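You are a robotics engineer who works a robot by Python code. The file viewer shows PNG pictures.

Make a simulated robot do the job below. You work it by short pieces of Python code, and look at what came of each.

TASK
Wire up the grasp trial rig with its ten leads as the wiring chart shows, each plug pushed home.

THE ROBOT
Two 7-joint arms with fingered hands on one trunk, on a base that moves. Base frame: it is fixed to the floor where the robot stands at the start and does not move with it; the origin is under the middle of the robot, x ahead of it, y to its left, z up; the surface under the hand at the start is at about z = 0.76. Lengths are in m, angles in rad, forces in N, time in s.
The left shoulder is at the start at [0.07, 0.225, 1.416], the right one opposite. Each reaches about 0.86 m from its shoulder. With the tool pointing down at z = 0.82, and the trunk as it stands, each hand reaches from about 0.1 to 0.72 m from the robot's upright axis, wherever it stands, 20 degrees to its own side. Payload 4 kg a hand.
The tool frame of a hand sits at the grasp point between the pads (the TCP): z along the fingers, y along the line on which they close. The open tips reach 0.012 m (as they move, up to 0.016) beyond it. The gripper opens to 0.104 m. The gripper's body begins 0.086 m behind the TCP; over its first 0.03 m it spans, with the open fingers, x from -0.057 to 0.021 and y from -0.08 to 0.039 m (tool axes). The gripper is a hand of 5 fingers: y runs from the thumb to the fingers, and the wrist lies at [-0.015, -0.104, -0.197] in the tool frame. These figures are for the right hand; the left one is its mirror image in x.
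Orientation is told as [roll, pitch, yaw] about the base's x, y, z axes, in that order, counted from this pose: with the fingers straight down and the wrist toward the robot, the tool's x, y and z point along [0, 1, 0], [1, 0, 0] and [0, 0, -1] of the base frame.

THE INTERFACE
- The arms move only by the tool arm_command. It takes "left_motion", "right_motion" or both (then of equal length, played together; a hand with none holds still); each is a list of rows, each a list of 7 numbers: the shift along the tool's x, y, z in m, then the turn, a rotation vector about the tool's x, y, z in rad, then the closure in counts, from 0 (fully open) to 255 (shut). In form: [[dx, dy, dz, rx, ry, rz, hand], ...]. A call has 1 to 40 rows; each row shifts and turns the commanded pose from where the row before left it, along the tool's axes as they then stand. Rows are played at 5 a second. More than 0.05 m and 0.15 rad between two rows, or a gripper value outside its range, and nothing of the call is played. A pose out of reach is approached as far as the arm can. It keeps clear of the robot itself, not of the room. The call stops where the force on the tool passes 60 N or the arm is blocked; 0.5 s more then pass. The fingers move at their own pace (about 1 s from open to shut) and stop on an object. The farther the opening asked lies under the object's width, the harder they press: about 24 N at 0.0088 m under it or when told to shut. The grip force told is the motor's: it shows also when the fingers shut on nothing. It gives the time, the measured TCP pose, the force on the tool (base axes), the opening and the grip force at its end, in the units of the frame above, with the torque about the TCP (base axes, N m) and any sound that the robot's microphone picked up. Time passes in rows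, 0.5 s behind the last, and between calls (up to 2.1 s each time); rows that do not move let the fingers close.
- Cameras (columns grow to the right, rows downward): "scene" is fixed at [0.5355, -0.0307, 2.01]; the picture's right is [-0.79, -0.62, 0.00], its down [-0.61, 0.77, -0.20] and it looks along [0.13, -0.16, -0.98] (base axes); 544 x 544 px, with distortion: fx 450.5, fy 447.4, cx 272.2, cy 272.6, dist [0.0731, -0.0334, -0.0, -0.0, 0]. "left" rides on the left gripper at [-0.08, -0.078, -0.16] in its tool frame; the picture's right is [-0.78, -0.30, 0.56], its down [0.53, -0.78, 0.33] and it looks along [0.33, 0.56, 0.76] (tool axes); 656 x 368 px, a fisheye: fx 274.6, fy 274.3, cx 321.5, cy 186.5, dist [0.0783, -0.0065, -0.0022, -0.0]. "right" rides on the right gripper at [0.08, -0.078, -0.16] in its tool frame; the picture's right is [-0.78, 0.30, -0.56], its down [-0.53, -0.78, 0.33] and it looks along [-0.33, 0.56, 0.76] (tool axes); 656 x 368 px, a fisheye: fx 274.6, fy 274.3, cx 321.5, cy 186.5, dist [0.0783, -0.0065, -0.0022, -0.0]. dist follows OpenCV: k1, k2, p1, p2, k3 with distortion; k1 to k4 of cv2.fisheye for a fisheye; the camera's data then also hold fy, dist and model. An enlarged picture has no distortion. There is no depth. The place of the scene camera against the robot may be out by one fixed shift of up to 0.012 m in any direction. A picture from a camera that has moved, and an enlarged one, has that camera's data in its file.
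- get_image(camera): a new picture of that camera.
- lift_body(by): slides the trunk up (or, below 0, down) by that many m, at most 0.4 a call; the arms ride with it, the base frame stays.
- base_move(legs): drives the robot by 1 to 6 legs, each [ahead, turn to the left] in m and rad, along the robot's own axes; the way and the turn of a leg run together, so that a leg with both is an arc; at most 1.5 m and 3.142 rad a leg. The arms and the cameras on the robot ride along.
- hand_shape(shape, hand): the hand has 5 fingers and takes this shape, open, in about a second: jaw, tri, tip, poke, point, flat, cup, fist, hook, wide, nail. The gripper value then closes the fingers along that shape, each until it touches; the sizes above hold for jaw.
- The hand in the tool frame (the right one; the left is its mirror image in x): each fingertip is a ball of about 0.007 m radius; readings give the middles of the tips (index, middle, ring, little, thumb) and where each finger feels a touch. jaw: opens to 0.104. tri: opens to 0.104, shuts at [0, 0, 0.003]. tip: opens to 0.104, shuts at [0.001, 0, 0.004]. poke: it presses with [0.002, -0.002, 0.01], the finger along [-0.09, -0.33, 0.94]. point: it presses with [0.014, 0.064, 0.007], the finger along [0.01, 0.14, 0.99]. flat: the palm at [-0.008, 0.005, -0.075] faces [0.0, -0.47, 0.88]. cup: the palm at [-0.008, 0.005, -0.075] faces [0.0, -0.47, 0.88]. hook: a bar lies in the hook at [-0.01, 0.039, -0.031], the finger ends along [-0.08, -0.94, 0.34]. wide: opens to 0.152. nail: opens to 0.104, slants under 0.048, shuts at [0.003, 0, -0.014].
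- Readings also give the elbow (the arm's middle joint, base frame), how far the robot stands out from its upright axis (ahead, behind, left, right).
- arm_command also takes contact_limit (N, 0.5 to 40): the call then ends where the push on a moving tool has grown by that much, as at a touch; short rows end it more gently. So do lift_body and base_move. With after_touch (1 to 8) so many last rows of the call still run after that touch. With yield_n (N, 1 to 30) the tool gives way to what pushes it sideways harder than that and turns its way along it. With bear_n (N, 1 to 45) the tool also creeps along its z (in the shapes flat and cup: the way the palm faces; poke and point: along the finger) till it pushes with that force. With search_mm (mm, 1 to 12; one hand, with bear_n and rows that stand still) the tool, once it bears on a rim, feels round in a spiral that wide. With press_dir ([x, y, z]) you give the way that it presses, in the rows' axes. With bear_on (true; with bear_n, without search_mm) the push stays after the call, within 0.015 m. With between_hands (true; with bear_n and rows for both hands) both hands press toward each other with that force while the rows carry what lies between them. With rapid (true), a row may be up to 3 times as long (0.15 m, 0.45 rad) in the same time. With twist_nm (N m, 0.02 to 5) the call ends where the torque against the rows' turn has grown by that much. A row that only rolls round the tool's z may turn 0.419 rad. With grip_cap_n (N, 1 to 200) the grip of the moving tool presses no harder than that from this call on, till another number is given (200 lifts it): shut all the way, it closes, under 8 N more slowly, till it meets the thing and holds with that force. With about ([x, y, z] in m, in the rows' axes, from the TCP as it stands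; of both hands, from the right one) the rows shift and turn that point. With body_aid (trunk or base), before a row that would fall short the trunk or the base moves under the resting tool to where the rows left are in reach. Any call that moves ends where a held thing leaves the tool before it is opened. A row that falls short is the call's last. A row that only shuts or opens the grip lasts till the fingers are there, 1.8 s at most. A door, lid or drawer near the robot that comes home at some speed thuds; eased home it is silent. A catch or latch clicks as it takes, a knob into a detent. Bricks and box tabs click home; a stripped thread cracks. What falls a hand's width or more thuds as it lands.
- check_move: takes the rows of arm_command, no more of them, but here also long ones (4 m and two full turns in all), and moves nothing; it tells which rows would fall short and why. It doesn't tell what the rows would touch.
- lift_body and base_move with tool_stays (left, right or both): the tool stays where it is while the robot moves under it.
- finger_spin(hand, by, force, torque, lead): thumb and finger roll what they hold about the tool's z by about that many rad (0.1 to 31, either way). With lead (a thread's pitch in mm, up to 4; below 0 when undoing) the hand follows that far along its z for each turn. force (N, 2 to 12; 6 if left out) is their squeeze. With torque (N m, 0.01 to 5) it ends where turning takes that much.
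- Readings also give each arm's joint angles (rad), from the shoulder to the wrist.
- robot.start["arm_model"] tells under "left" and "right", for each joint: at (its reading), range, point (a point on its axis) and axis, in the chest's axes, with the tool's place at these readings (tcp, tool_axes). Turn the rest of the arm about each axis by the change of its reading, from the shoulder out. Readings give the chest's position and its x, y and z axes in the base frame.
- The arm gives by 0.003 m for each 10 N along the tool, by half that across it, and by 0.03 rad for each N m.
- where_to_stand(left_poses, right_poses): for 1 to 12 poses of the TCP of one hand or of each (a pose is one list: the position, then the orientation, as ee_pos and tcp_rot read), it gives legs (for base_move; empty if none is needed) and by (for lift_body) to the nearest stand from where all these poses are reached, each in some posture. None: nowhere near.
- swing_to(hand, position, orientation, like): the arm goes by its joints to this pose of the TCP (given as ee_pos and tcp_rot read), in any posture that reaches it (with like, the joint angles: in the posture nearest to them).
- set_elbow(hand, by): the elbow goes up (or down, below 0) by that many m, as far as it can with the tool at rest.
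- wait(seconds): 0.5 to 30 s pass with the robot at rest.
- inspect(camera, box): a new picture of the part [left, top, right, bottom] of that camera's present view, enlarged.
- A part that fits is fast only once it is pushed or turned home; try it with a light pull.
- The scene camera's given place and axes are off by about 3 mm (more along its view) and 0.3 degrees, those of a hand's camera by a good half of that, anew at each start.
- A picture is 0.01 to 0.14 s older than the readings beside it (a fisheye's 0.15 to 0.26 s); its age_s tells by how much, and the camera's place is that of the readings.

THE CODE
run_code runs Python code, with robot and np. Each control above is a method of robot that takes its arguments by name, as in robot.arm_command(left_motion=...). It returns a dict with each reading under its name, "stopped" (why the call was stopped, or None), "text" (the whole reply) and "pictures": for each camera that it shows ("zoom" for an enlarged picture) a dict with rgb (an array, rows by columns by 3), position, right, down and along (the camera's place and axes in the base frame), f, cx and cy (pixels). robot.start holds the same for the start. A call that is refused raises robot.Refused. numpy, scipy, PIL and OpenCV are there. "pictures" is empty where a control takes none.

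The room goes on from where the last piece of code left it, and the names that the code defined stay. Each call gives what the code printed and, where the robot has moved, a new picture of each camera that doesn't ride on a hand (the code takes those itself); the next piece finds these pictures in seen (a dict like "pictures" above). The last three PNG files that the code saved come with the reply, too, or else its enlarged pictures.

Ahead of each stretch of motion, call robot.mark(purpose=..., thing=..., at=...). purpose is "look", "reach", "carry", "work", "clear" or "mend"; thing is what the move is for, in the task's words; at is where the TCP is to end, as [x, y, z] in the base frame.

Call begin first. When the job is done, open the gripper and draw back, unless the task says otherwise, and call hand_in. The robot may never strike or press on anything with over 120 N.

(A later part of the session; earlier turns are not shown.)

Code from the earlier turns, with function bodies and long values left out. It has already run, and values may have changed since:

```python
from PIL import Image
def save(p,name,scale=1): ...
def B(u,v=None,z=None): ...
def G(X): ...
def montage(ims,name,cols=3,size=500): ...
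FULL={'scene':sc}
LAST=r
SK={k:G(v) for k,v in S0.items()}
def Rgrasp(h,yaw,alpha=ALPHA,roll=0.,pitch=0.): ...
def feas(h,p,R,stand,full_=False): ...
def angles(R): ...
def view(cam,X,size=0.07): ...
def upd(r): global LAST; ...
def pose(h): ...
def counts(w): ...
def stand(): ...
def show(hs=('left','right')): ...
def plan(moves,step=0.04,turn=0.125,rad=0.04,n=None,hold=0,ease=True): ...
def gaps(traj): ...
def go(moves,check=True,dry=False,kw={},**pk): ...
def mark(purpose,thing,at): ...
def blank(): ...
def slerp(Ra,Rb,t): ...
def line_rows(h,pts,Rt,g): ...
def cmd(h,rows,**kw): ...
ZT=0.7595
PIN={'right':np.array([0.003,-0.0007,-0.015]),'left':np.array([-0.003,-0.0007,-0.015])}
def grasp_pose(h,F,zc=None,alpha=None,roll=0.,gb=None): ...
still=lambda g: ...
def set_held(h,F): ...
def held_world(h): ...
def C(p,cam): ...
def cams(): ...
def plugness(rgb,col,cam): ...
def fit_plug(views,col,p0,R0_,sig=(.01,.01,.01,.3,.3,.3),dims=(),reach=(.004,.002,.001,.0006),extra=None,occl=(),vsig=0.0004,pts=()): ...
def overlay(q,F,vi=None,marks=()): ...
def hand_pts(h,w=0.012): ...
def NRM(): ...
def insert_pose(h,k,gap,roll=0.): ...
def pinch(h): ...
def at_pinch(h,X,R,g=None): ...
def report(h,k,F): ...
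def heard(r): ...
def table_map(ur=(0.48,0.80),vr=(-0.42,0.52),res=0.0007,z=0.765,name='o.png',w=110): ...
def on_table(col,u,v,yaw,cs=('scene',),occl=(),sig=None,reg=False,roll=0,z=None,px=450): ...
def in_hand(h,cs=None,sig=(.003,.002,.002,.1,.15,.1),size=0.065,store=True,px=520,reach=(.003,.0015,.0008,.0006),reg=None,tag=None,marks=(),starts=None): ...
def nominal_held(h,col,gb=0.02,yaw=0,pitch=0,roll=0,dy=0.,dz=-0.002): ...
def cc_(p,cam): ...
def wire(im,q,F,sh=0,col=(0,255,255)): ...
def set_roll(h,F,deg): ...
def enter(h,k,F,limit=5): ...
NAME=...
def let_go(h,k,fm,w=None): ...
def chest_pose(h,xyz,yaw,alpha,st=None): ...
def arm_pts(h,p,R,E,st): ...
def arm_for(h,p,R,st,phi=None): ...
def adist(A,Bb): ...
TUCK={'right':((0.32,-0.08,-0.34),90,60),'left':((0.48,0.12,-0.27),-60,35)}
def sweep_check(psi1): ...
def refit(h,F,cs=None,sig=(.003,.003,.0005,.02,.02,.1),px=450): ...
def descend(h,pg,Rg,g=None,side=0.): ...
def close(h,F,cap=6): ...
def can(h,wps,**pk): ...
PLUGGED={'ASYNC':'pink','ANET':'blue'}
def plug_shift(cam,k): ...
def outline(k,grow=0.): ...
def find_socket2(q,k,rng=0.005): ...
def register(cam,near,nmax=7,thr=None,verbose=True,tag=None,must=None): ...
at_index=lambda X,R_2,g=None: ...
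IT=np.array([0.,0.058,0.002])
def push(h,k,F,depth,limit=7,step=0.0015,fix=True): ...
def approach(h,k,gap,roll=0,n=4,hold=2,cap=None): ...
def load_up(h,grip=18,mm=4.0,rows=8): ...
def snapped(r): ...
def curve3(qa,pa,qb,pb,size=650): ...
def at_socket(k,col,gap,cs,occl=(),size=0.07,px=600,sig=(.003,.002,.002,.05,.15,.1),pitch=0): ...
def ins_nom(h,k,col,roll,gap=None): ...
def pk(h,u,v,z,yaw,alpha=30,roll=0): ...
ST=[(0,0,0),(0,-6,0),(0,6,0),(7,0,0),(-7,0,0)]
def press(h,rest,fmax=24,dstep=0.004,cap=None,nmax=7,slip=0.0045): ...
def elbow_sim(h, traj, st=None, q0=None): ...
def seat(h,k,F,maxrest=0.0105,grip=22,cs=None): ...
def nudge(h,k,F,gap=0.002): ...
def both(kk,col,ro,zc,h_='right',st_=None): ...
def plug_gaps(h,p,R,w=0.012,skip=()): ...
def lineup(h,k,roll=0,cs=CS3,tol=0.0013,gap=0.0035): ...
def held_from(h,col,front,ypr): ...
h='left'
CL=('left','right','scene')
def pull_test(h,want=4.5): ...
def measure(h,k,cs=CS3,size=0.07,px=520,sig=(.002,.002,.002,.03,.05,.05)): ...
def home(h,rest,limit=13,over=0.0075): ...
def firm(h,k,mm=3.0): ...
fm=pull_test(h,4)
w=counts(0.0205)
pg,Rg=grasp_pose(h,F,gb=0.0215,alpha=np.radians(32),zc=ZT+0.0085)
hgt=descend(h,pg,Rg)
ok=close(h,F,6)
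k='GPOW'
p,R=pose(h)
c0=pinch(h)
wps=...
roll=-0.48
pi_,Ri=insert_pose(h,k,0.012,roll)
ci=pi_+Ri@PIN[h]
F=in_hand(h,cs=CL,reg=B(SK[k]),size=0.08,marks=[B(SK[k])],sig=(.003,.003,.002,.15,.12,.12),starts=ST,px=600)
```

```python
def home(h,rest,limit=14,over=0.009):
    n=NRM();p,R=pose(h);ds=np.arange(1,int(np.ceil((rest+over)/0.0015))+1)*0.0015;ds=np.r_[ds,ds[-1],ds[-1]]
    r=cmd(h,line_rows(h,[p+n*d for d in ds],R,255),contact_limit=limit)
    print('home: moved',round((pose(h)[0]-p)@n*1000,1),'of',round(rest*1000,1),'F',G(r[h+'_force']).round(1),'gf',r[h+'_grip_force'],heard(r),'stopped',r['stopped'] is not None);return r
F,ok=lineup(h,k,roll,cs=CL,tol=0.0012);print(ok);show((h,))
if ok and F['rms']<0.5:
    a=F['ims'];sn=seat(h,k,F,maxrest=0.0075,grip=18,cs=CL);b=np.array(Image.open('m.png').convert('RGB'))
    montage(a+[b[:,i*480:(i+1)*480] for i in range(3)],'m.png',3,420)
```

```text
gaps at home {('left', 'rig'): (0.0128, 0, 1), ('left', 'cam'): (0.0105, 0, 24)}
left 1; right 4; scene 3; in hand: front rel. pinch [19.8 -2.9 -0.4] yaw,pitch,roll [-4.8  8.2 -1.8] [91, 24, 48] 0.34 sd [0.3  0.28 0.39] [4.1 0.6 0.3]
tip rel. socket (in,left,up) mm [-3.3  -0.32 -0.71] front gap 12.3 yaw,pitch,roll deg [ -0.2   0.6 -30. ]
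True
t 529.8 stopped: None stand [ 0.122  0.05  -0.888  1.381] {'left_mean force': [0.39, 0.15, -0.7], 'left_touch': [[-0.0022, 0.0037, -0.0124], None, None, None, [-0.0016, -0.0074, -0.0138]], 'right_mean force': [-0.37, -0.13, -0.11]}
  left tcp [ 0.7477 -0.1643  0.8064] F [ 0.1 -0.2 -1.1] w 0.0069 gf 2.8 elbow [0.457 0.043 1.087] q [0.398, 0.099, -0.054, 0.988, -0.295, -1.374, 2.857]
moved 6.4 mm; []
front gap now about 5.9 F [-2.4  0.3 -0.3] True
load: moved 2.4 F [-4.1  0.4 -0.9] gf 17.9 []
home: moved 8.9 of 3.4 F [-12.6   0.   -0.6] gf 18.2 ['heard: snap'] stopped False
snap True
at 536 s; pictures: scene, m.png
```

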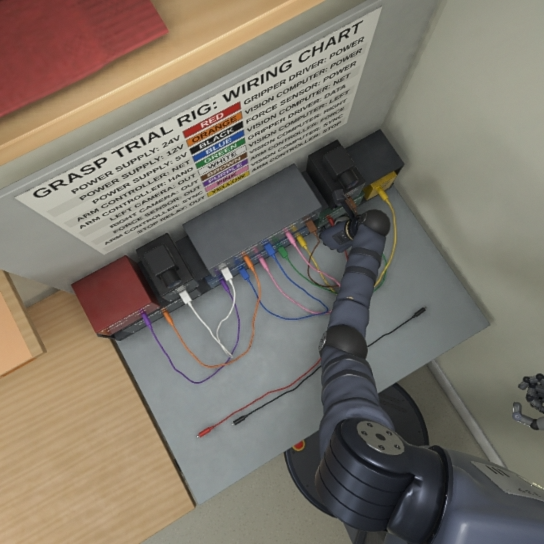

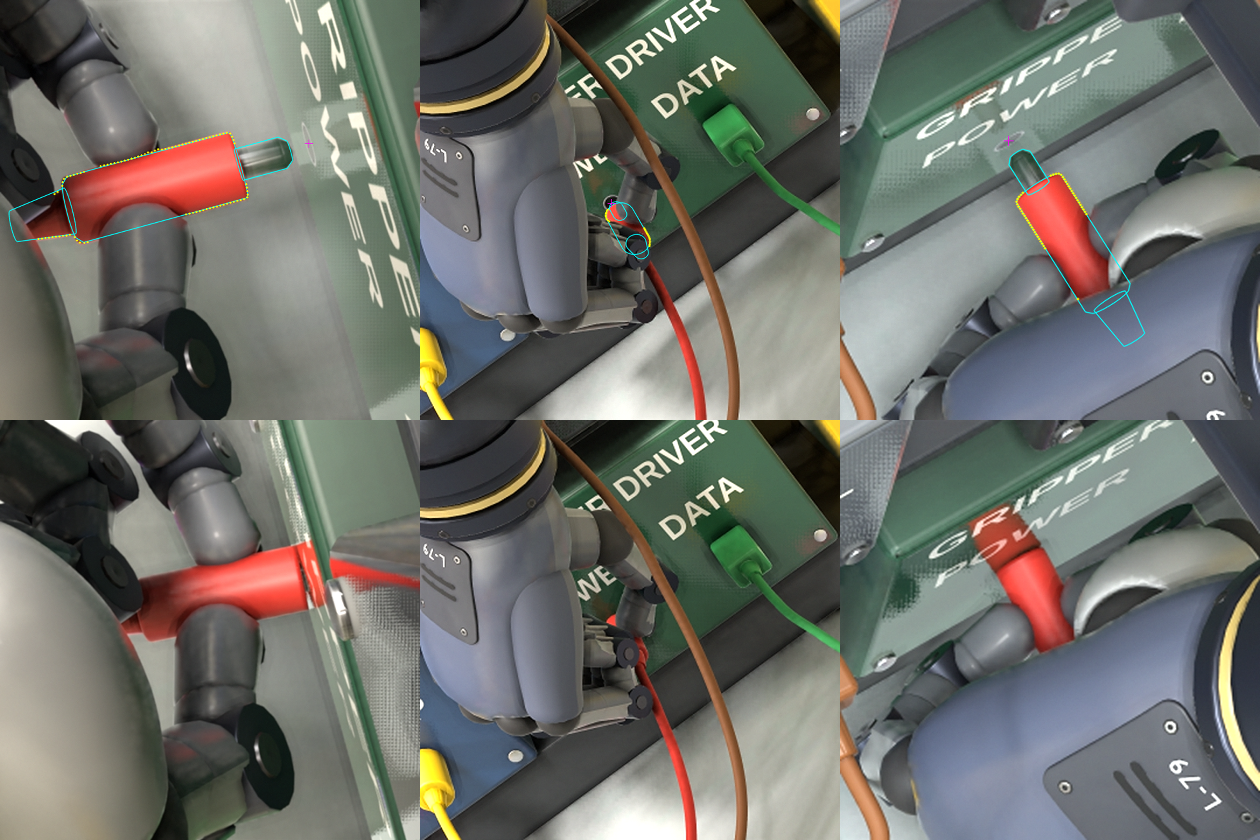

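```python
fm=pull_test(h,4)
assert fm>1.5
let_go(h,k,fm);PLUGGED[k]='red'
cams();a=overlay(view(h,B(SK[k])-NRM()*0.018,0.06)[1],None)
F=on_table('black',0.438,-0.262,-85,('scene',));b=F['ims']
pg,Rg=grasp_pose(h,F,gb=0.0225,alpha=np.radians(31));w=counts(0.0205)
p,R=pose(h);c0=pinch(h)
wps=[at_pinch(h,c0+B(-0.024,0.012,0.022),R),pk(h,0.665,-0.125,0.895,-12,30,-0.35),pk(h,0.555,-0.17,0.905,-58),pk(h,0.455,-0.23,0.85,-83)+(w,),(pg+B(0,0,0.055),Rg,w),(pg+[0,0,0.03],Rg,w)]
mark('reach','black lead, right plug',pg)
go({h:wps},step=0.032,turn=0.125,rad=0.04,hold=2);show((h,))
F=refit(h,F,sig=(.005,.005,.0005,.02,.02,.1));montage([a]+b+F['ims'],'m.png',3,450)
table_map(ur=(0.36,0.80),vr=(-0.42,0.52))
```

```text
pull 2.7 N; hand back 4.2 mm []
black [ 0.438  -0.262   0.7653] yaw,pitch,roll [-83.9   0.3   0.1] [136] 0.23
rows 21 | every row is in reach
left fingertips at the last pose, as now bent (base frame): [[0.327, -0.393, 0.795], [0.319, -0.356, 0.827], [0.322, -0.338, 0.824], [0.323, -0.325, 0.822], [0.295, -0.381, 0.796]] | {('left', 'rig'): (0.0176, 0, 1), ('left', 'cam'): (0.0178, 0, 24)}
t 542.6 stopped: None stand [ 0.124  0.05  -0.888  1.381] {'left_mean force': [-0.01, 0.0, -0.28], 'right_mean force': [0.41, -0.25, -0.3]}
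  left tcp [ 0.4363 -0.2457  0.7822] F [0.2 0.3 0.1] w 0.0205 gf 0.0 elbow [0.381 0.141 1.053] q [0.033, 0.152, -0.939, 1.377, -0.744, -1.173, 2.395]
black [ 0.438  -0.2614  0.7654] yaw,pitch,roll [-83.9   0.6   0. ] [88] 0.29
at 543 s; pictures: scene, m.png, o.png
```

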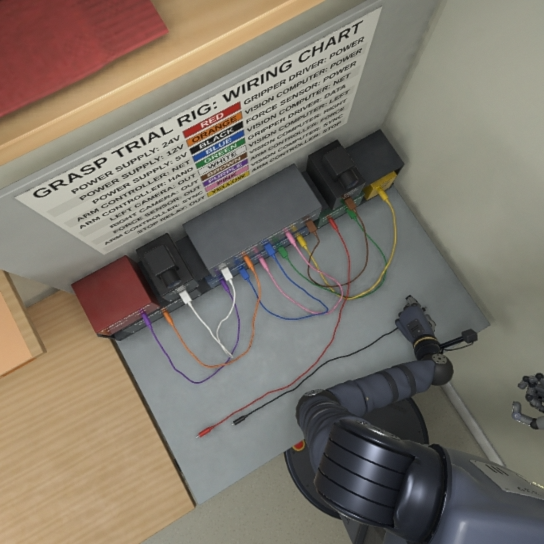

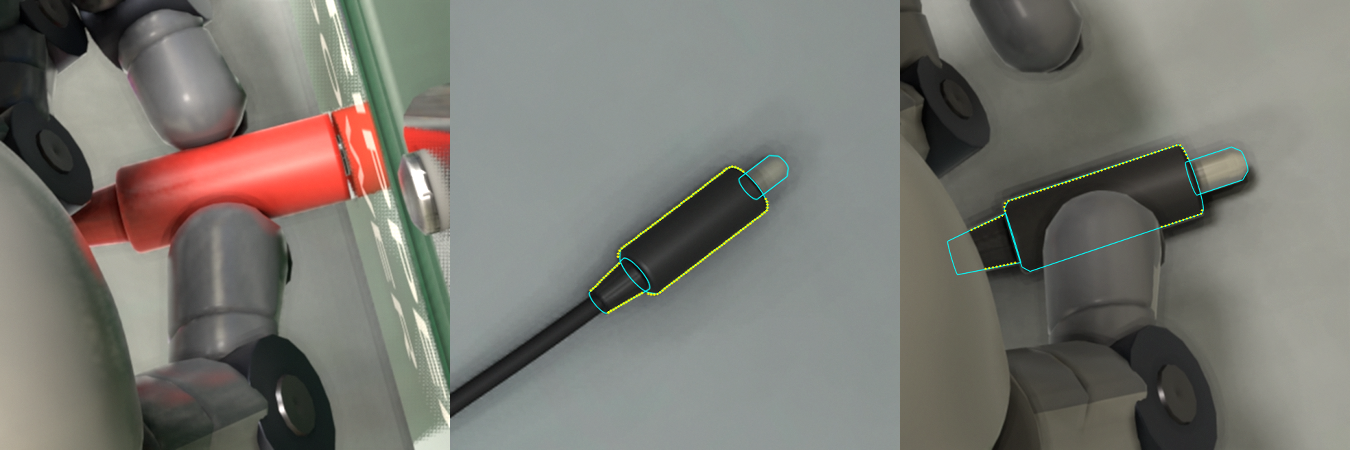

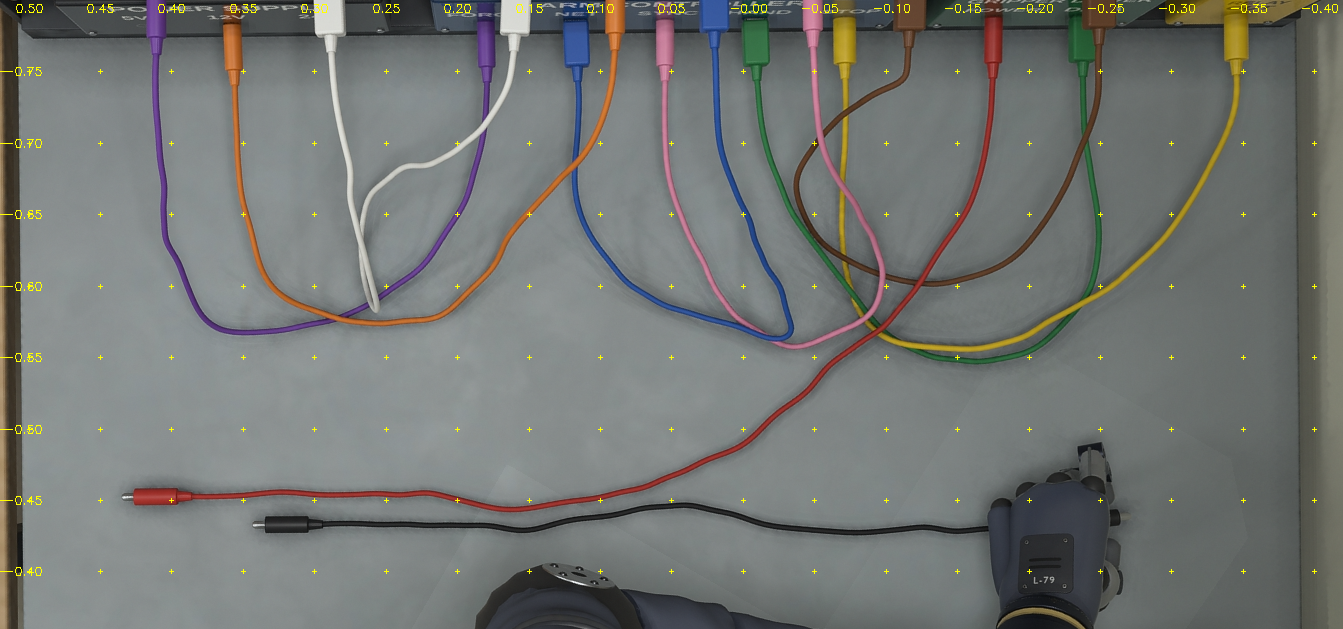

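```python
pg,Rg=grasp_pose(h,F,gb=0.0225,alpha=np.radians(31),zc=ZT+0.0085)
hgt=descend(h,pg,Rg)
assert hgt<0.0115
ok=close(h,F,6);print(ok);assert ok
F2=in_hand(h,cs=CL,sig=(.003,.003,.002,.05,.06,.06),px=450)
k='PS5';st=stand()
for ro in(-0.3,-0.45,-0.6,-0.75):
    x=ins_nom(h,k,'black',ro);print(ro,plug_gaps(h,*x),gaps({h:[x+(225,)]}),both(k,'black',ro,1.38,'left'))
roll=-0.55
nominal_held(h,'black',0.023,-3,7,0,dy=-0.003,dz=-0.002)
pi_,Ri=insert_pose(h,k,0.012,roll);p,R=pose(h);c0=pinch(h);ci=pi_+Ri@PIN[h]
wps=[at_pinch(h,c0+B(0,0.002,0.026),R,255),pk(h,0.44,-0.13,0.89,-78),pk(h,0.50,0.12,0.935,-55),pk(h,0.555,0.36,0.93,-20,30,-0.2),pk(h,0.615,0.455,0.87,-3,30,-0.5),at_pinch(h,ci+B(-0.025,0.036,0.006),Ri),(pi_,Ri)]
rows,traj=go({h:wps},step=0.027,turn=0.10,rad=0.04,hold=2,dry=True)
```

```text
down: tips above table [8.8 9.2] F [-0.5 -0.5  0.5] True [None, None, None, None, [0.0016, -0.0211, -0.0071]]
closed: sep 21.8 gf 3.0 [[-0.0043, 0.0095, -0.0141], [-0.0038, -0.0123, -0.0154]] [[-0.0024, 0.0037, -0.0132], None, None, None, [-0.0011, -0.0093, -0.013]]
True
in hand: front rel. pinch [23.8 -0.3 -2.3] yaw,pitch,roll [1.  3.4 0.1] [80, 37, 52] 0.34 sd [0.27 0.32 0.58] [2.8 0.6 0.3]
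-0.3 {'FOUT': (0.0097, 32)} {('left', 'rig'): (0.0143, 0, 2)} 0.63
-0.45 {'FOUT': (0.0142, 32)} {('left', 'rig'): (0.0143, 0, 2)} 0.64
-0.6 {'FOUT': (0.0187, 14)} {('left', 'rig'): (0.0143, 0, 2)} 0.67
-0.75 {} {('left', 'rig'): (0.0135, 0, 21)} 0.64
rows 39 | left hand would fall short: row 20, 21, 22, 23, 24, 25, 26, 27, 28, 29, 30 (row 20: joint 1, 7 at its end (1 is at the shoulder); short by 0.005 m and 0.017 rad; another posture of the arm reaches the last pose; with body_aid the robot looks for a place from which the rows are in reach)
left fingertips at the last pose, as now bent (base frame): [[0.83, 0.118, 0.815], [0.806, 0.128, 0.844], [0.787, 0.132, 0.846], [0.775, 0.135, 0.847], [0.823, 0.101, 0.828]] | {('left', 'table'): (0.0107, 0, 0)}
at 547 s; pictures: scene, m.png
```

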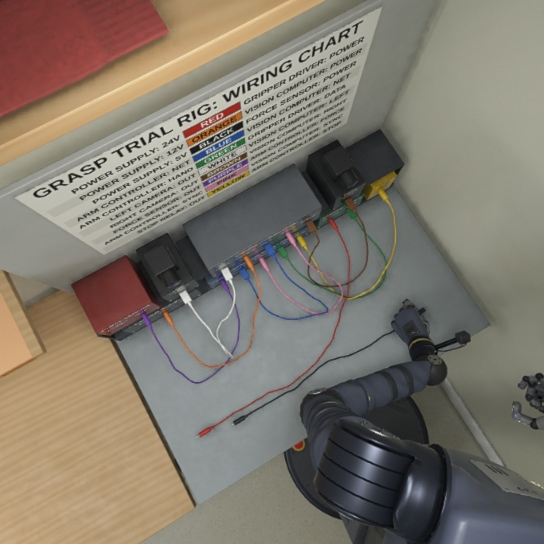

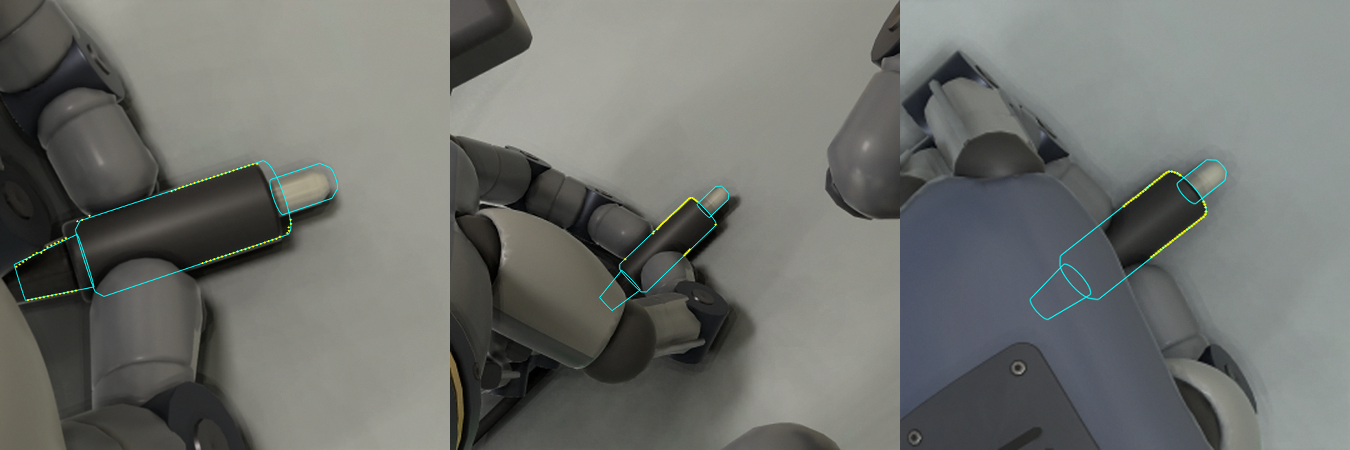

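```python
cands={'a':[pk(h,0.45,-0.12,0.885,-76),pk(h,0.53,0.12,0.91,-42),pk(h,0.585,0.33,0.905,-10,30,-0.1),pk(h,0.635,0.452,0.86,0,30,-0.4)],
'b':[pk(h,0.45,-0.12,0.885,-76),pk(h,0.525,0.12,0.90,-40),pk(h,0.57,0.33,0.89,-6,30,0),pk(h,0.63,0.452,0.855,3,30,-0.3)],
'c':[pk(h,0.45,-0.12,0.885,-76),pk(h,0.55,0.12,0.93,-40),pk(h,0.61,0.33,0.925,-8,30,0),pk(h,0.645,0.452,0.87,0,30,-0.35)]}
for nm,c in cands.items():
    w_=[wps[0]]+c+wps[-2:];rows,traj=plan({h:w_},step=0.027,turn=0.10,rad=0.04,hold=2);print(nm,len(rows[h]),robot.check_move(left_motion=rows[h][:40])['text'].split('\n')[0][:200])
blank()
```

```text
a 37 every row is in reach
b 37 every row is in reach
c 38 every row is in reach
at 547 s; pictures: scene, m.png
```

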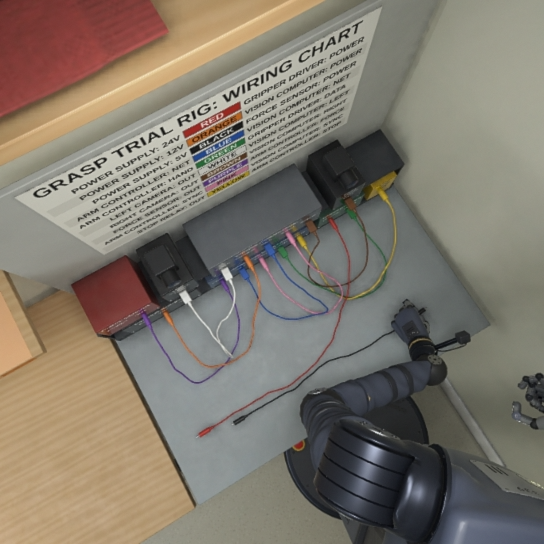

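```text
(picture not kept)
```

```python
wps=[wps[0]]+cands['a']+wps[-2:]
mark('carry','black lead, right plug to '+NAME[k],pi_)
go({h:wps},step=0.027,turn=0.10,rad=0.04,hold=2,check=False);show((h,))
F=in_hand(h,cs=CL,reg=B(SK[k]),size=0.075,marks=[B(SK[k])],sig=(.003,.003,.002,.1,.08,.08),starts=ST,px=620)
report(h,k,F);save(FULL['left'],'l.png',1.5)
```

```text
t 554.2 stopped: None stand [ 0.122  0.05  -0.888  1.381] {'left_mean force': [0.46, 0.12, -0.43], 'left_touch': [[-0.0029, 0.0046, -0.0119], None, None, None, [-0.0021, -0.0073, -0.0131]], 'right_mean force': [0.23, 0.11, -0.46]}
  left tcp [0.7281 0.4093 0.8071] F [ 0.2  0.3 -0.7] w 0.0057 gf 3.4 elbow [0.357 0.383 1.158] q [-0.731, 0.489, 0.721, 1.267, 0.665, -0.759, 2.044]
left 2; right 3; scene 2; in hand: front rel. pinch [22.6 -3.  -2.7] yaw,pitch,roll [-1.7  6.9 -0.5] [95, 67, 50] 0.35 sd [0.27 0.39 0.35] [4.6 0.2 0.3]
tip rel. socket (in,left,up) mm [-15.24   2.53  -2.31] front gap 24.23 yaw,pitch,roll deg [  1.4  -0.8 -31.8]
at 554 s; pictures: scene, m.png, l.png
```

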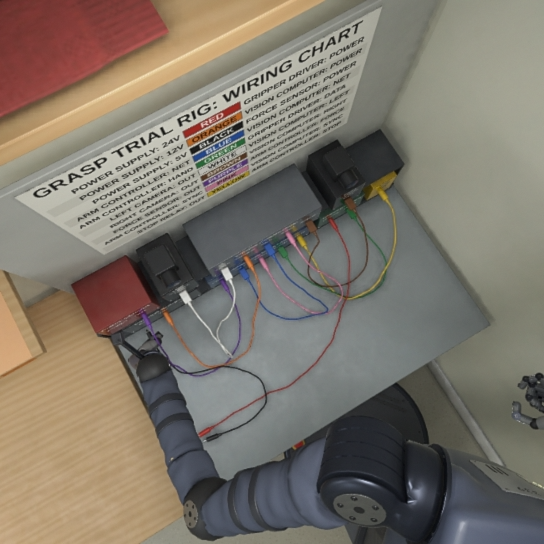

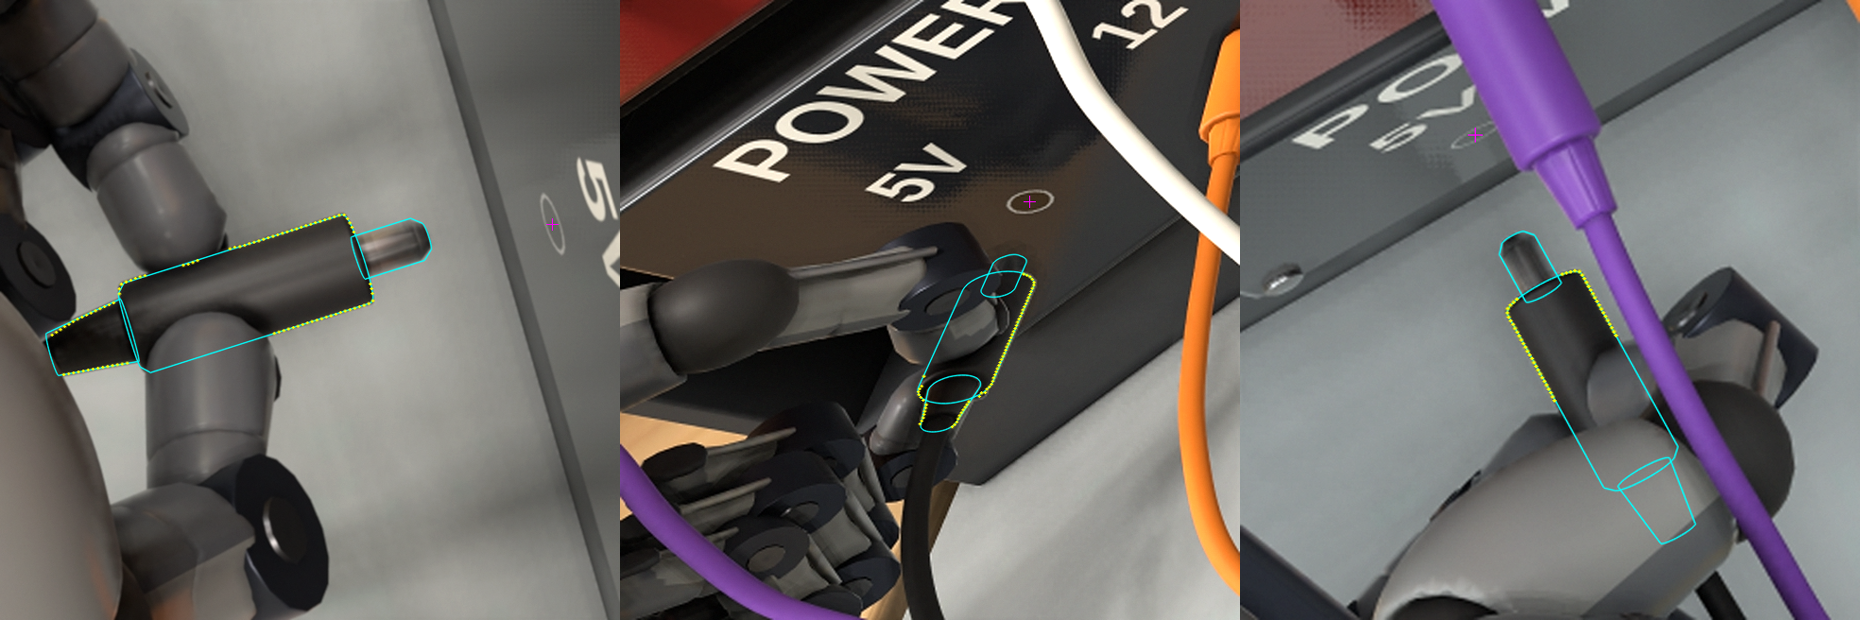

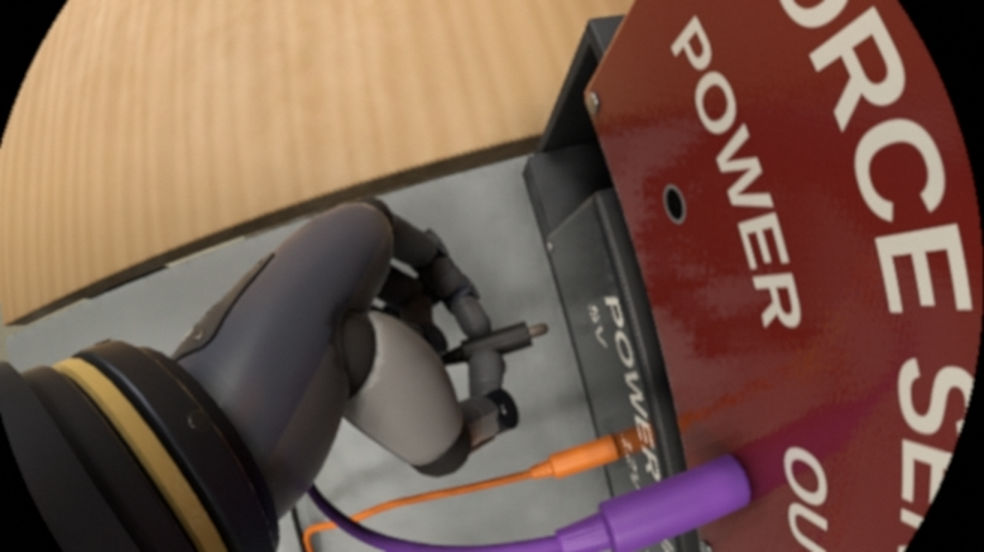

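```python
F,ok=lineup(h,k,roll,cs=CL,tol=0.0012);print(ok);show((h,))
if ok and F['rms']<0.5:
    a=F['ims'];sn=seat(h,k,F,maxrest=0.0075,grip=18,cs=CL);b=np.array(Image.open('m.png').convert('RGB'))
    montage(a+[b[:,i*480:(i+1)*480] for i in range(3)],'m.png',3,420)
```

```text
gaps at home {('left', 'rig'): (0.0148, 0, 1)}
left 2; right 3; scene 2; in hand: front rel. pinch [22.5 -2.9 -2.2] yaw,pitch,roll [-1.2  7.2  0. ] [106, 67, 53] 0.34 sd [0.27 0.38 0.34] [2.9 0.2 0.1]
tip rel. socket (in,left,up) mm [-3.88  0.4  -0.21] front gap 12.88 yaw,pitch,roll deg [  0.7  -0.2 -31.6]
True
t 555.5 stopped: None stand [ 0.122  0.05  -0.888  1.381] {'left_mean force': [-0.05, -0.15, -0.25], 'left_touch': [[-0.003, 0.0043, -0.0124], None, None, None, [-0.0023, -0.0068, -0.0136]], 'right_mean force': [-0.2, -0.24, 0.22]}
  left tcp [0.7396 0.4074 0.8086] F [-0.3  0.3 -0.7] w 0.0056 gf 2.6 elbow [0.368 0.382 1.162] q [-0.717, 0.511, 0.717, 1.239, 0.696, -0.744, 2.005]
moved 10.0 mm; []
front gap now about 2.8 F [-2.7  0.2  0.7] False
load: moved 2.5 F [-5.3  0.2 -0.1] gf 17.3 []
home: moved 6.1 of 0.3 F [-9.8 -0.2  0.2] gf 18.2 ['heard: snap'] stopped False
snap True
at 561 s; pictures: scene, m.png
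```

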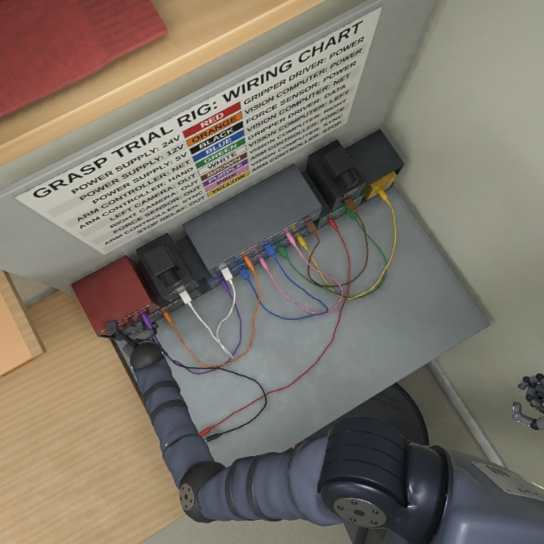

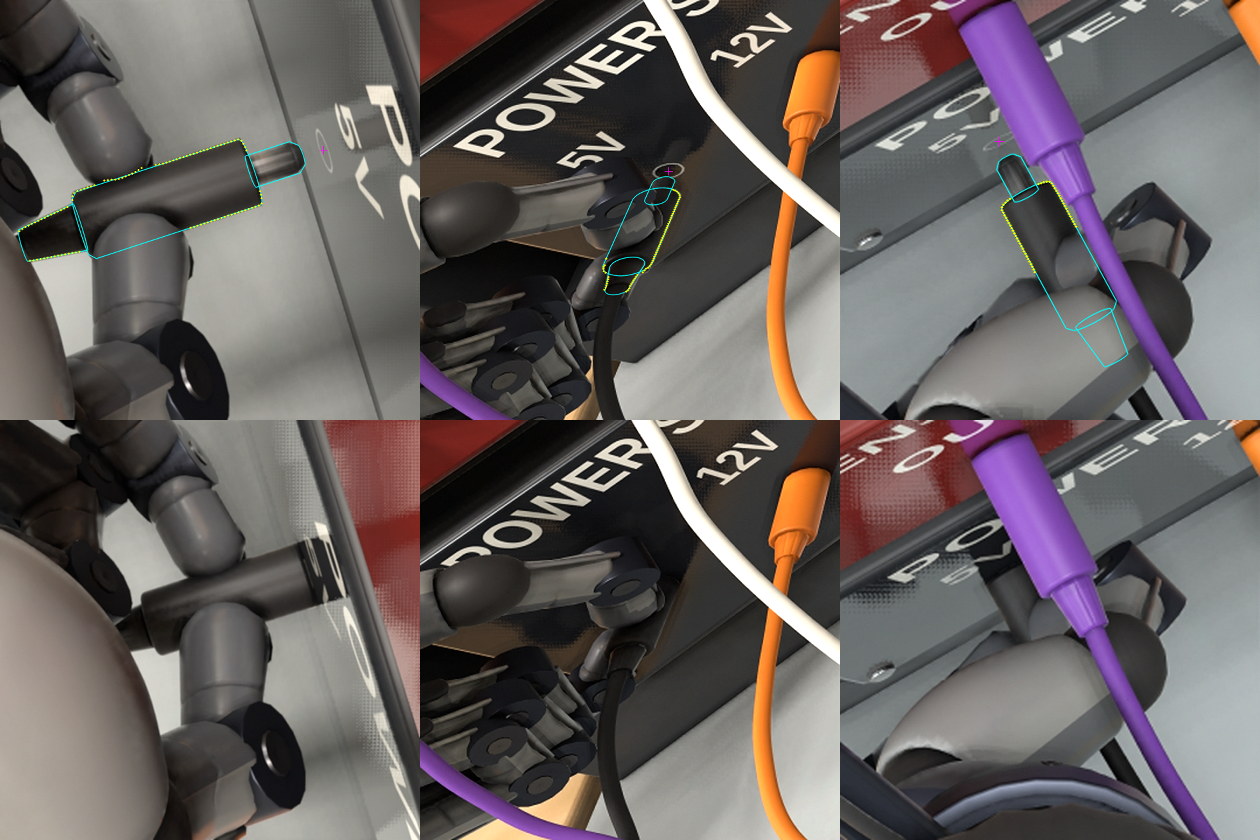

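```python
fm=pull_test(h,4.5)
assert fm>1.5
let_go(h,k,fm);PLUGGED[k]='black'
cams();a=overlay(view(h,B(SK[k])-NRM()*0.018,0.06)[1],None);Image.fromarray(a).resize((450,450)).save('m.png')
st=stand()
for ro in(0.1,0,-0.1,-0.2):
    x=ins_nom('right','FPOW','black',ro);print('FPOW',ro,plug_gaps('right',*x),plug_gaps('right',*x,w=0.02),gaps({'right':[x+(225,)]}))
for ro in(0.6,0.3,0,-0.15,-0.3):
    x=ins_nom('right','PS24','red',ro);print('PS24',ro,plug_gaps('right',*x),gaps({'right':[x+(225,)]}))
for dv in(0.08,0.12,0.16,0.20):
  for psi in(0.75,0.9,1.05):
    s=(st[0],st[1]+dv,psi)
    print(dv,psi,[(zc,both('FPOW','black',-0.05,zc,'right',s),both('PS24','red',0,zc,'right',s),round(float(feas('right',*pk('right',0.41,0.40,0.768,95),s+(zc,))),2)) for zc in(1.30,1.38)])
```

```text
pull 3.3 N; hand back 2.0 mm []
FPOW 0.1 {'FOUT': (0.0057, 3)} {'FOUT': (0.0034, 3)} {('right', 'rig'): (0.0143, 0, 2), ('right', 'shelf'): (0.0107, 0, 24)}
FPOW 0 {'FOUT': (0.0107, 3)} {'FOUT': (0.0083, 23)} {('right', 'rig'): (0.0143, 0, 2), ('right', 'shelf'): (0.0085, 0, 26)}
FPOW -0.1 {'FOUT': (0.0152, 23)} {'FOUT': (0.0129, 23)} {('right', 'rig'): (0.0143, 0, 2), ('right', 'shelf'): (0.0168, 0, 30)}
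FPOW -0.2 {'FOUT': (0.0195, 23)} {'FOUT': (0.017, 22)} {('right', 'rig'): (0.0143, 0, 2), ('right', 'shelf'): (0.0274, 0, 30)}
PS24 0.6 {'LCAM': (0.0054, 33)} {('right', 'rig'): (0.0143, 0, 2), ('right', 'cam'): (0.0161, 0, 21)}
PS24 0.3 {'LCAM': (0.0082, 15)} {('right', 'rig'): (0.0143, 0, 2), ('right', 'cam'): (0.0193, 0, 21)}
PS24 0 {'LCAM': (0.0145, 35), 'PS12': (0.0138, 12)} {('right', 'rig'): (0.0102, 0, 21)}
PS24 -0.15 {'LCAM': (0.0162, 34), 'PS12': (0.0107, 12)} {('right', 'rig'): (0.0078, 0, 21)}
PS24 -0.3 {'LCAM': (0.0196, 4), 'PS12': (0.0066, 28)} {('right', 'rig'): (0.0078, 0, 21)}
0.08 0.75 [(1.3, -1.0, 0.2, 0.62), (1.38, -1.0, -1.0, 0.51)]
0.08 0.9 [(1.3, 0.03, 0.26, 0.6), (1.38, -1.0, 0.19, 0.58)]
0.08 1.05 [(1.3, 0.18, 0.25, 0.61), (1.38, 0.0, 0.32, 0.59)]
0.12 0.75 [(1.3, 0.02, 0.23, 0.63), (1.38, -1.0, 0.16, 0.61)]
0.12 0.9 [(1.3, 0.14, 0.23, 0.62), (1.38, 0.0, 0.31, 0.61)]
0.12 1.05 [(1.3, 0.2, 0.27, 0.65), (1.38, 0.25, 0.38, 0.62)]
0.16 0.75 [(1.3, 0.11, 0.26, 0.66), (1.38, -0.01, 0.31, 0.66)]
0.16 0.9 [(1.3, 0.18, 0.26, 0.66), (1.38, 0.23, 0.37, 0.66)]
0.16 1.05 [(1.3, 0.16, 0.28, 0.61), (1.38, 0.23, 0.41, 0.6)]
0.2 0.75 [(1.3, 0.14, 0.28, 0.64), (1.38, 0.22, 0.36, 0.71)]
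0.2 0.9 [(1.3, 0.18, 0.31, 0.6), (1.38, 0.2, 0.42, 0.67)]
0.2 1.05 [(1.3, 0.09, 0.31, 0.57), (1.38, 0.2, 0.43, 0.59)]
at 563 s; pictures: scene, m.png
```

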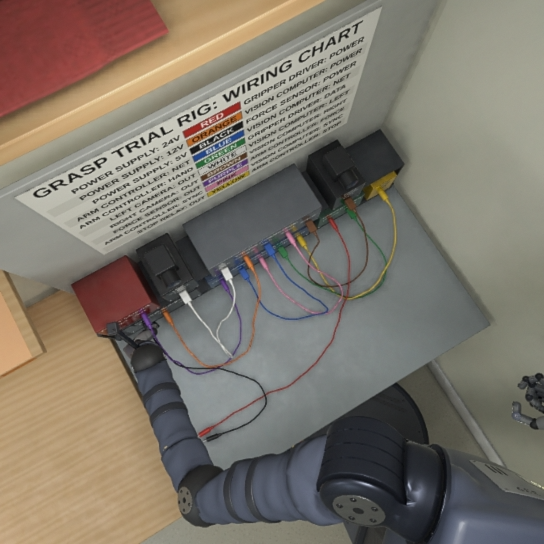

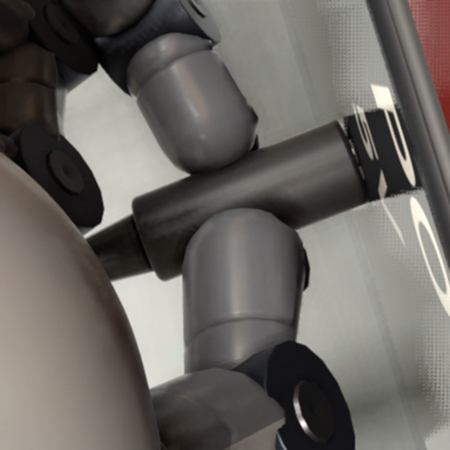

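```python
for s in[(0.10,0.22,1.0),(0.10,0.23,1.05),(0.10,0.25,1.0),(0.09,0.25,1.05)]:
    print(s,both('FPOW','black',-0.18,1.38,'right',s),both('PS24','red',0.1,1.38,'right',s),round(float(feas('right',*pk('right',0.41,0.40,0.768,95),s+(1.38,))),2))
TUCK['left']=((0.34,0.24,-0.35),-76,50)
pl,Rl=chest_pose('left',*TUCK['left']);p,R=pose(h);c0=pinch(h);print(G(pl))
wl=[at_pinch(h,c0+B(-0.024,0.014,0.022),R),pk(h,0.65,0.445,0.895,-3,30,-0.35),pk(h,0.59,0.32,0.96,-25,34,-0.1),pk(h,0.555,0.12,1.01,-80,44),(pl,Rl)]
mark('clear','black plug in '+NAME[k],pl)
go({h:wl},step=0.036,turn=0.135,rad=0.04);show()
cams();table_map(ur=(0.33,0.80),vr=(0.0,0.56));blank()
```

```text
(0.1, 0.22, 1.0) 0.23 0.45 0.67
(0.1, 0.23, 1.05) 0.21 0.46 0.65
(0.1, 0.25, 1.0) 0.2 0.46 0.66
(0.09, 0.25, 1.05) 0.23 0.49 0.62
[ 0.5226 -0.0618  1.0296]
rows 23 | every row is in reach
left fingertips at the last pose, as now bent (base frame): [[0.475, -0.263, 1.038], [0.499, -0.226, 1.057], [0.512, -0.216, 1.049], [0.522, -0.209, 1.044], [0.458, -0.234, 1.039]] | {('left', 'rig'): (0.0188, 0, 1)}
t 568.0 stopped: None stand [ 0.123  0.05  -0.888  1.382] {}
  left tcp [ 0.5207 -0.0607  1.0266] F [0.6 1.1 0.3] w 0.0208 gf 0.0 elbow [0.448 0.413 1.237] q [-0.885, 0.881, 0.187, 2.279, 0.993, -0.314, 0.764]
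  right tcp [ 0.2074 -0.2441  0.981 ] F [-0.2  0.9 -0.1] w 0.0277 gf 0.1 elbow [-0.156 -0.004  1.124] q [-0.728, 0.068, 0.192, 2.189, 1.274, -0.948, -0.15]
at 568 s; pictures: scene, o.png, m.png
```

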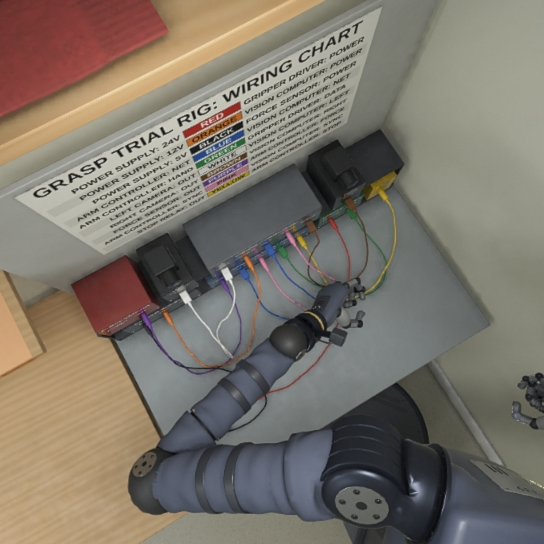

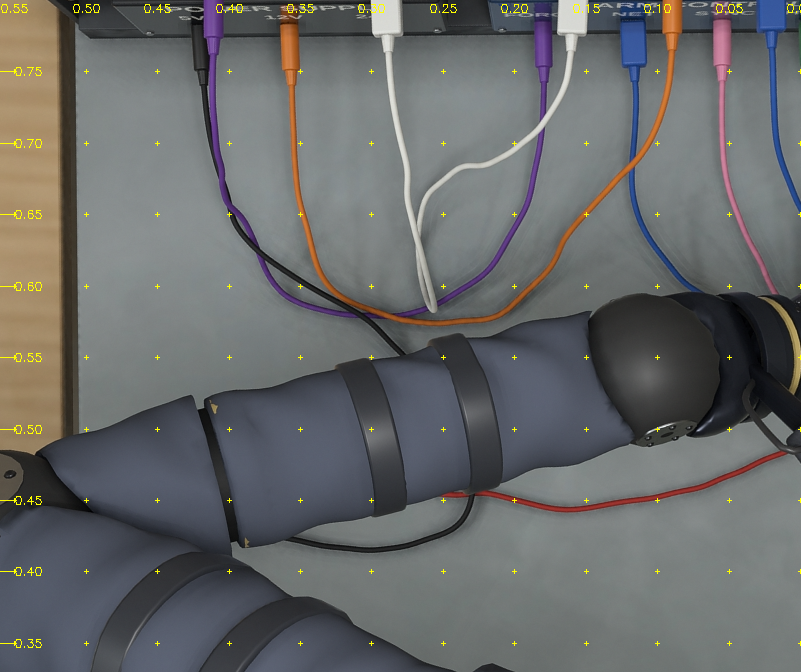

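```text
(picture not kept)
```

```python
mark('reach','black lead, left plug',B(0.43,0.40,0.80))
upd(robot.set_elbow(hand='left',by=-0.11));e=G(LAST['left_elbow']);st=stand();print(e,np.hypot(e[0]-st[0],e[1]-st[1]),sweep_check(1.0))
assert np.hypot(e[0]-st[0],e[1]-st[1])<0.43
upd(robot.base_move(legs=[[-0.135,0.35],[0,1.0-st[2]-0.70],[0.115,0.35]]));show();print(LAST['text'][-330:])
cams();table_map(ur=(0.33,0.80),vr=(-0.2,0.56));save(FULL['left'],'l.png',1.5)
```

```text
[0.3098 0.3429 1.1271] 0.34757205008458314 {('right', 'wall'): 0.073}
t 575.7 stopped: None stand [0.097 0.22  0.991 1.381] {}
  left tcp [0.0835 0.6331 1.0263] F [ 0.9 -0.2 -0.2] w 0.0208 gf 0.0 elbow [-0.242  0.31   1.127] q [-0.682, 0.305, 0.4, 2.276, 1.197, -0.883, 0.236]
  right tcp [0.3511 0.3903 0.9818] F [-0.4  0.1 -0.2] w 0.0277 gf 0.0 elbow [ 0.234 -0.029  1.124] q [-0.73, 0.07, 0.19, 2.189, 1.272, -0.946, -0.15]
272, -0.946, -0.15]
right_elbow: [0.206, -0.1153, 1.1235]
trunk travel left (down, up): [-0.876, 0.064]
robot x, y, heading: [0.1732, 0.1703, 0.604]
stands out: [0.39, 0.27, 0.43, 0.354]
chest position: [0.1731, 0.1674, 1.381]
chest axes: [[0.8228, 0.5683, 0.0003], [-0.5683, 0.8228, 0.0], [-0.0003, -0.0002, 1.0]]
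stops so far: 1
at 576 s; pictures: scene, o.png, l.png
```

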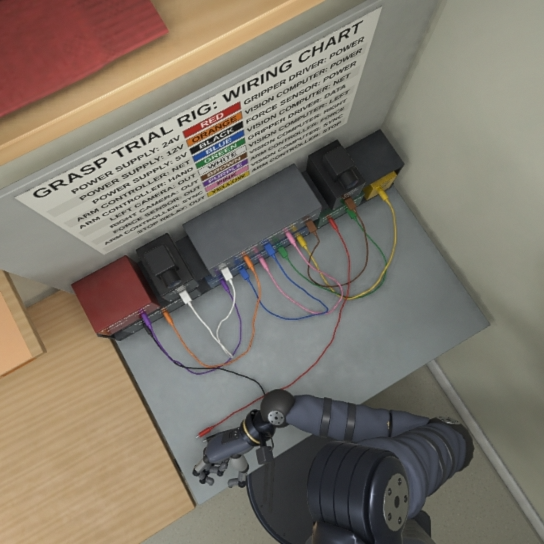

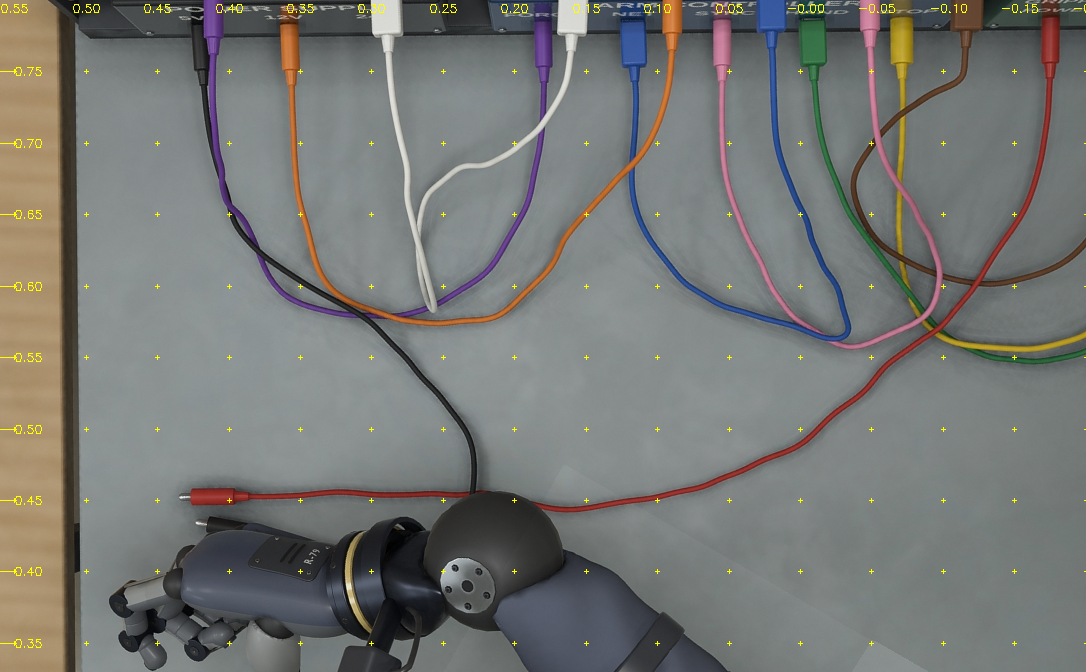

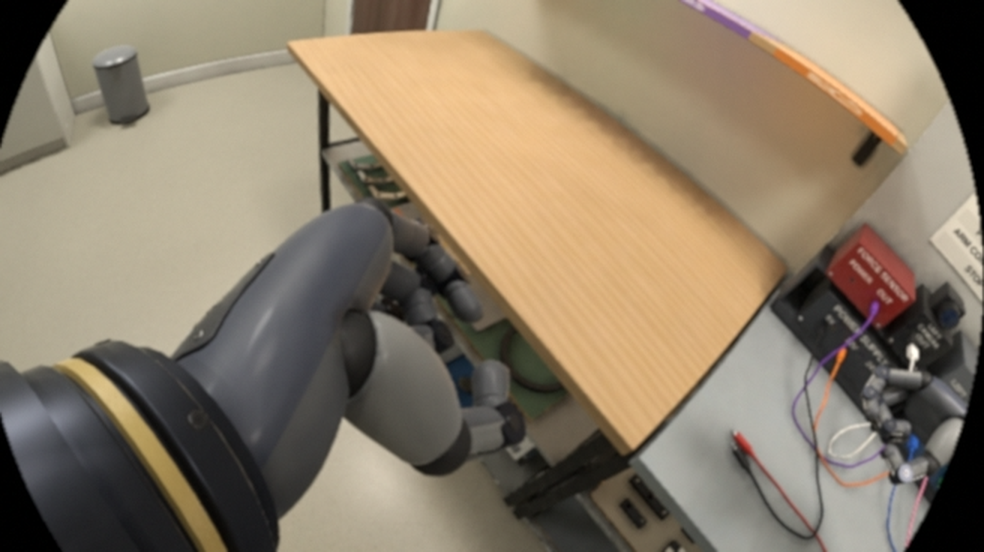

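```python
h='right'
Fr=on_table('red',0.452,0.427,90,('scene',));Fb=on_table('black',0.433,0.414,81,('right','left'),sig=(.006,.006,.0005,.02,.02,.15))
a=Fr['ims']+Fb['ims']
Ro=Rgrasp(h,angles(Fb['R'])[0]+np.radians(4),np.radians(28),roll=np.radians(2));print('thumb lower than index by',(Ro@(IT-[0,-0.058,0.002]))[2])
X=Fb['p']-Fb['R'][:,0]*0.017-Fb['R'][:,1]*0.0075;X[2]=0.80;print(G(X))
hover=at_index(X,Ro,0)
rows,traj=go({h:[(hover[0]+B(-0.008,0,0.07),slerp(pose(h)[1],Ro,0.92),0),hover]},step=0.03,turn=0.125,rad=0.04,hold=2,dry=True)
montage(a,'m.png',3,450)
```

```text
red [0.4523 0.4258 0.7653] yaw,pitch,roll [90.6  0.1 -0. ] [141] 0.17
black [0.4345 0.4134 0.7653] yaw,pitch,roll [80.6 -0.  -0. ] [0, 25] 0.62
thumb lower than index by -0.004048341617490116
[0.4391 0.3954 0.8   ]
rows 15 | every row is in reach
right fingertips at the last pose, as now bent (base frame): [[0.521, 0.213, 0.816], [0.488, 0.201, 0.841], [0.477, 0.186, 0.841], [0.47, 0.175, 0.842], [0.483, 0.232, 0.818]] | {}
at 576 s; pictures: scene, m.png
```

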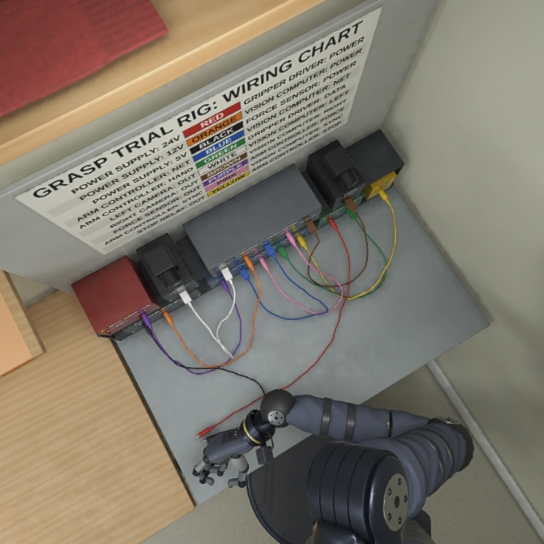

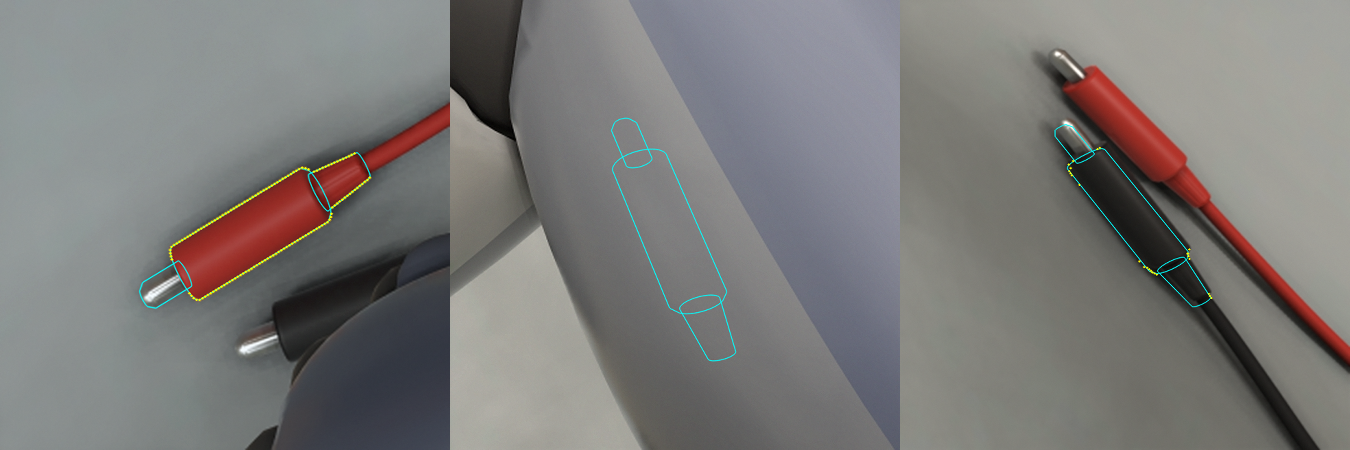

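```python
import inspect as _i
print(h,G(pose(h)[0]),hover, G(hover[0]))
```

```text
right [0.3511 0.3903 0.9818] (array([0.504 , 0.2265, 0.8038]), array([[ 0.4236,  0.8857,  0.1902],
       [ 0.7749, -0.463 ,  0.4303],
       [ 0.4692, -0.0349, -0.8824]]), 0) [0.3814 0.3999 0.8038]
at 576 s; pictures: none, as the robot has not moved
```

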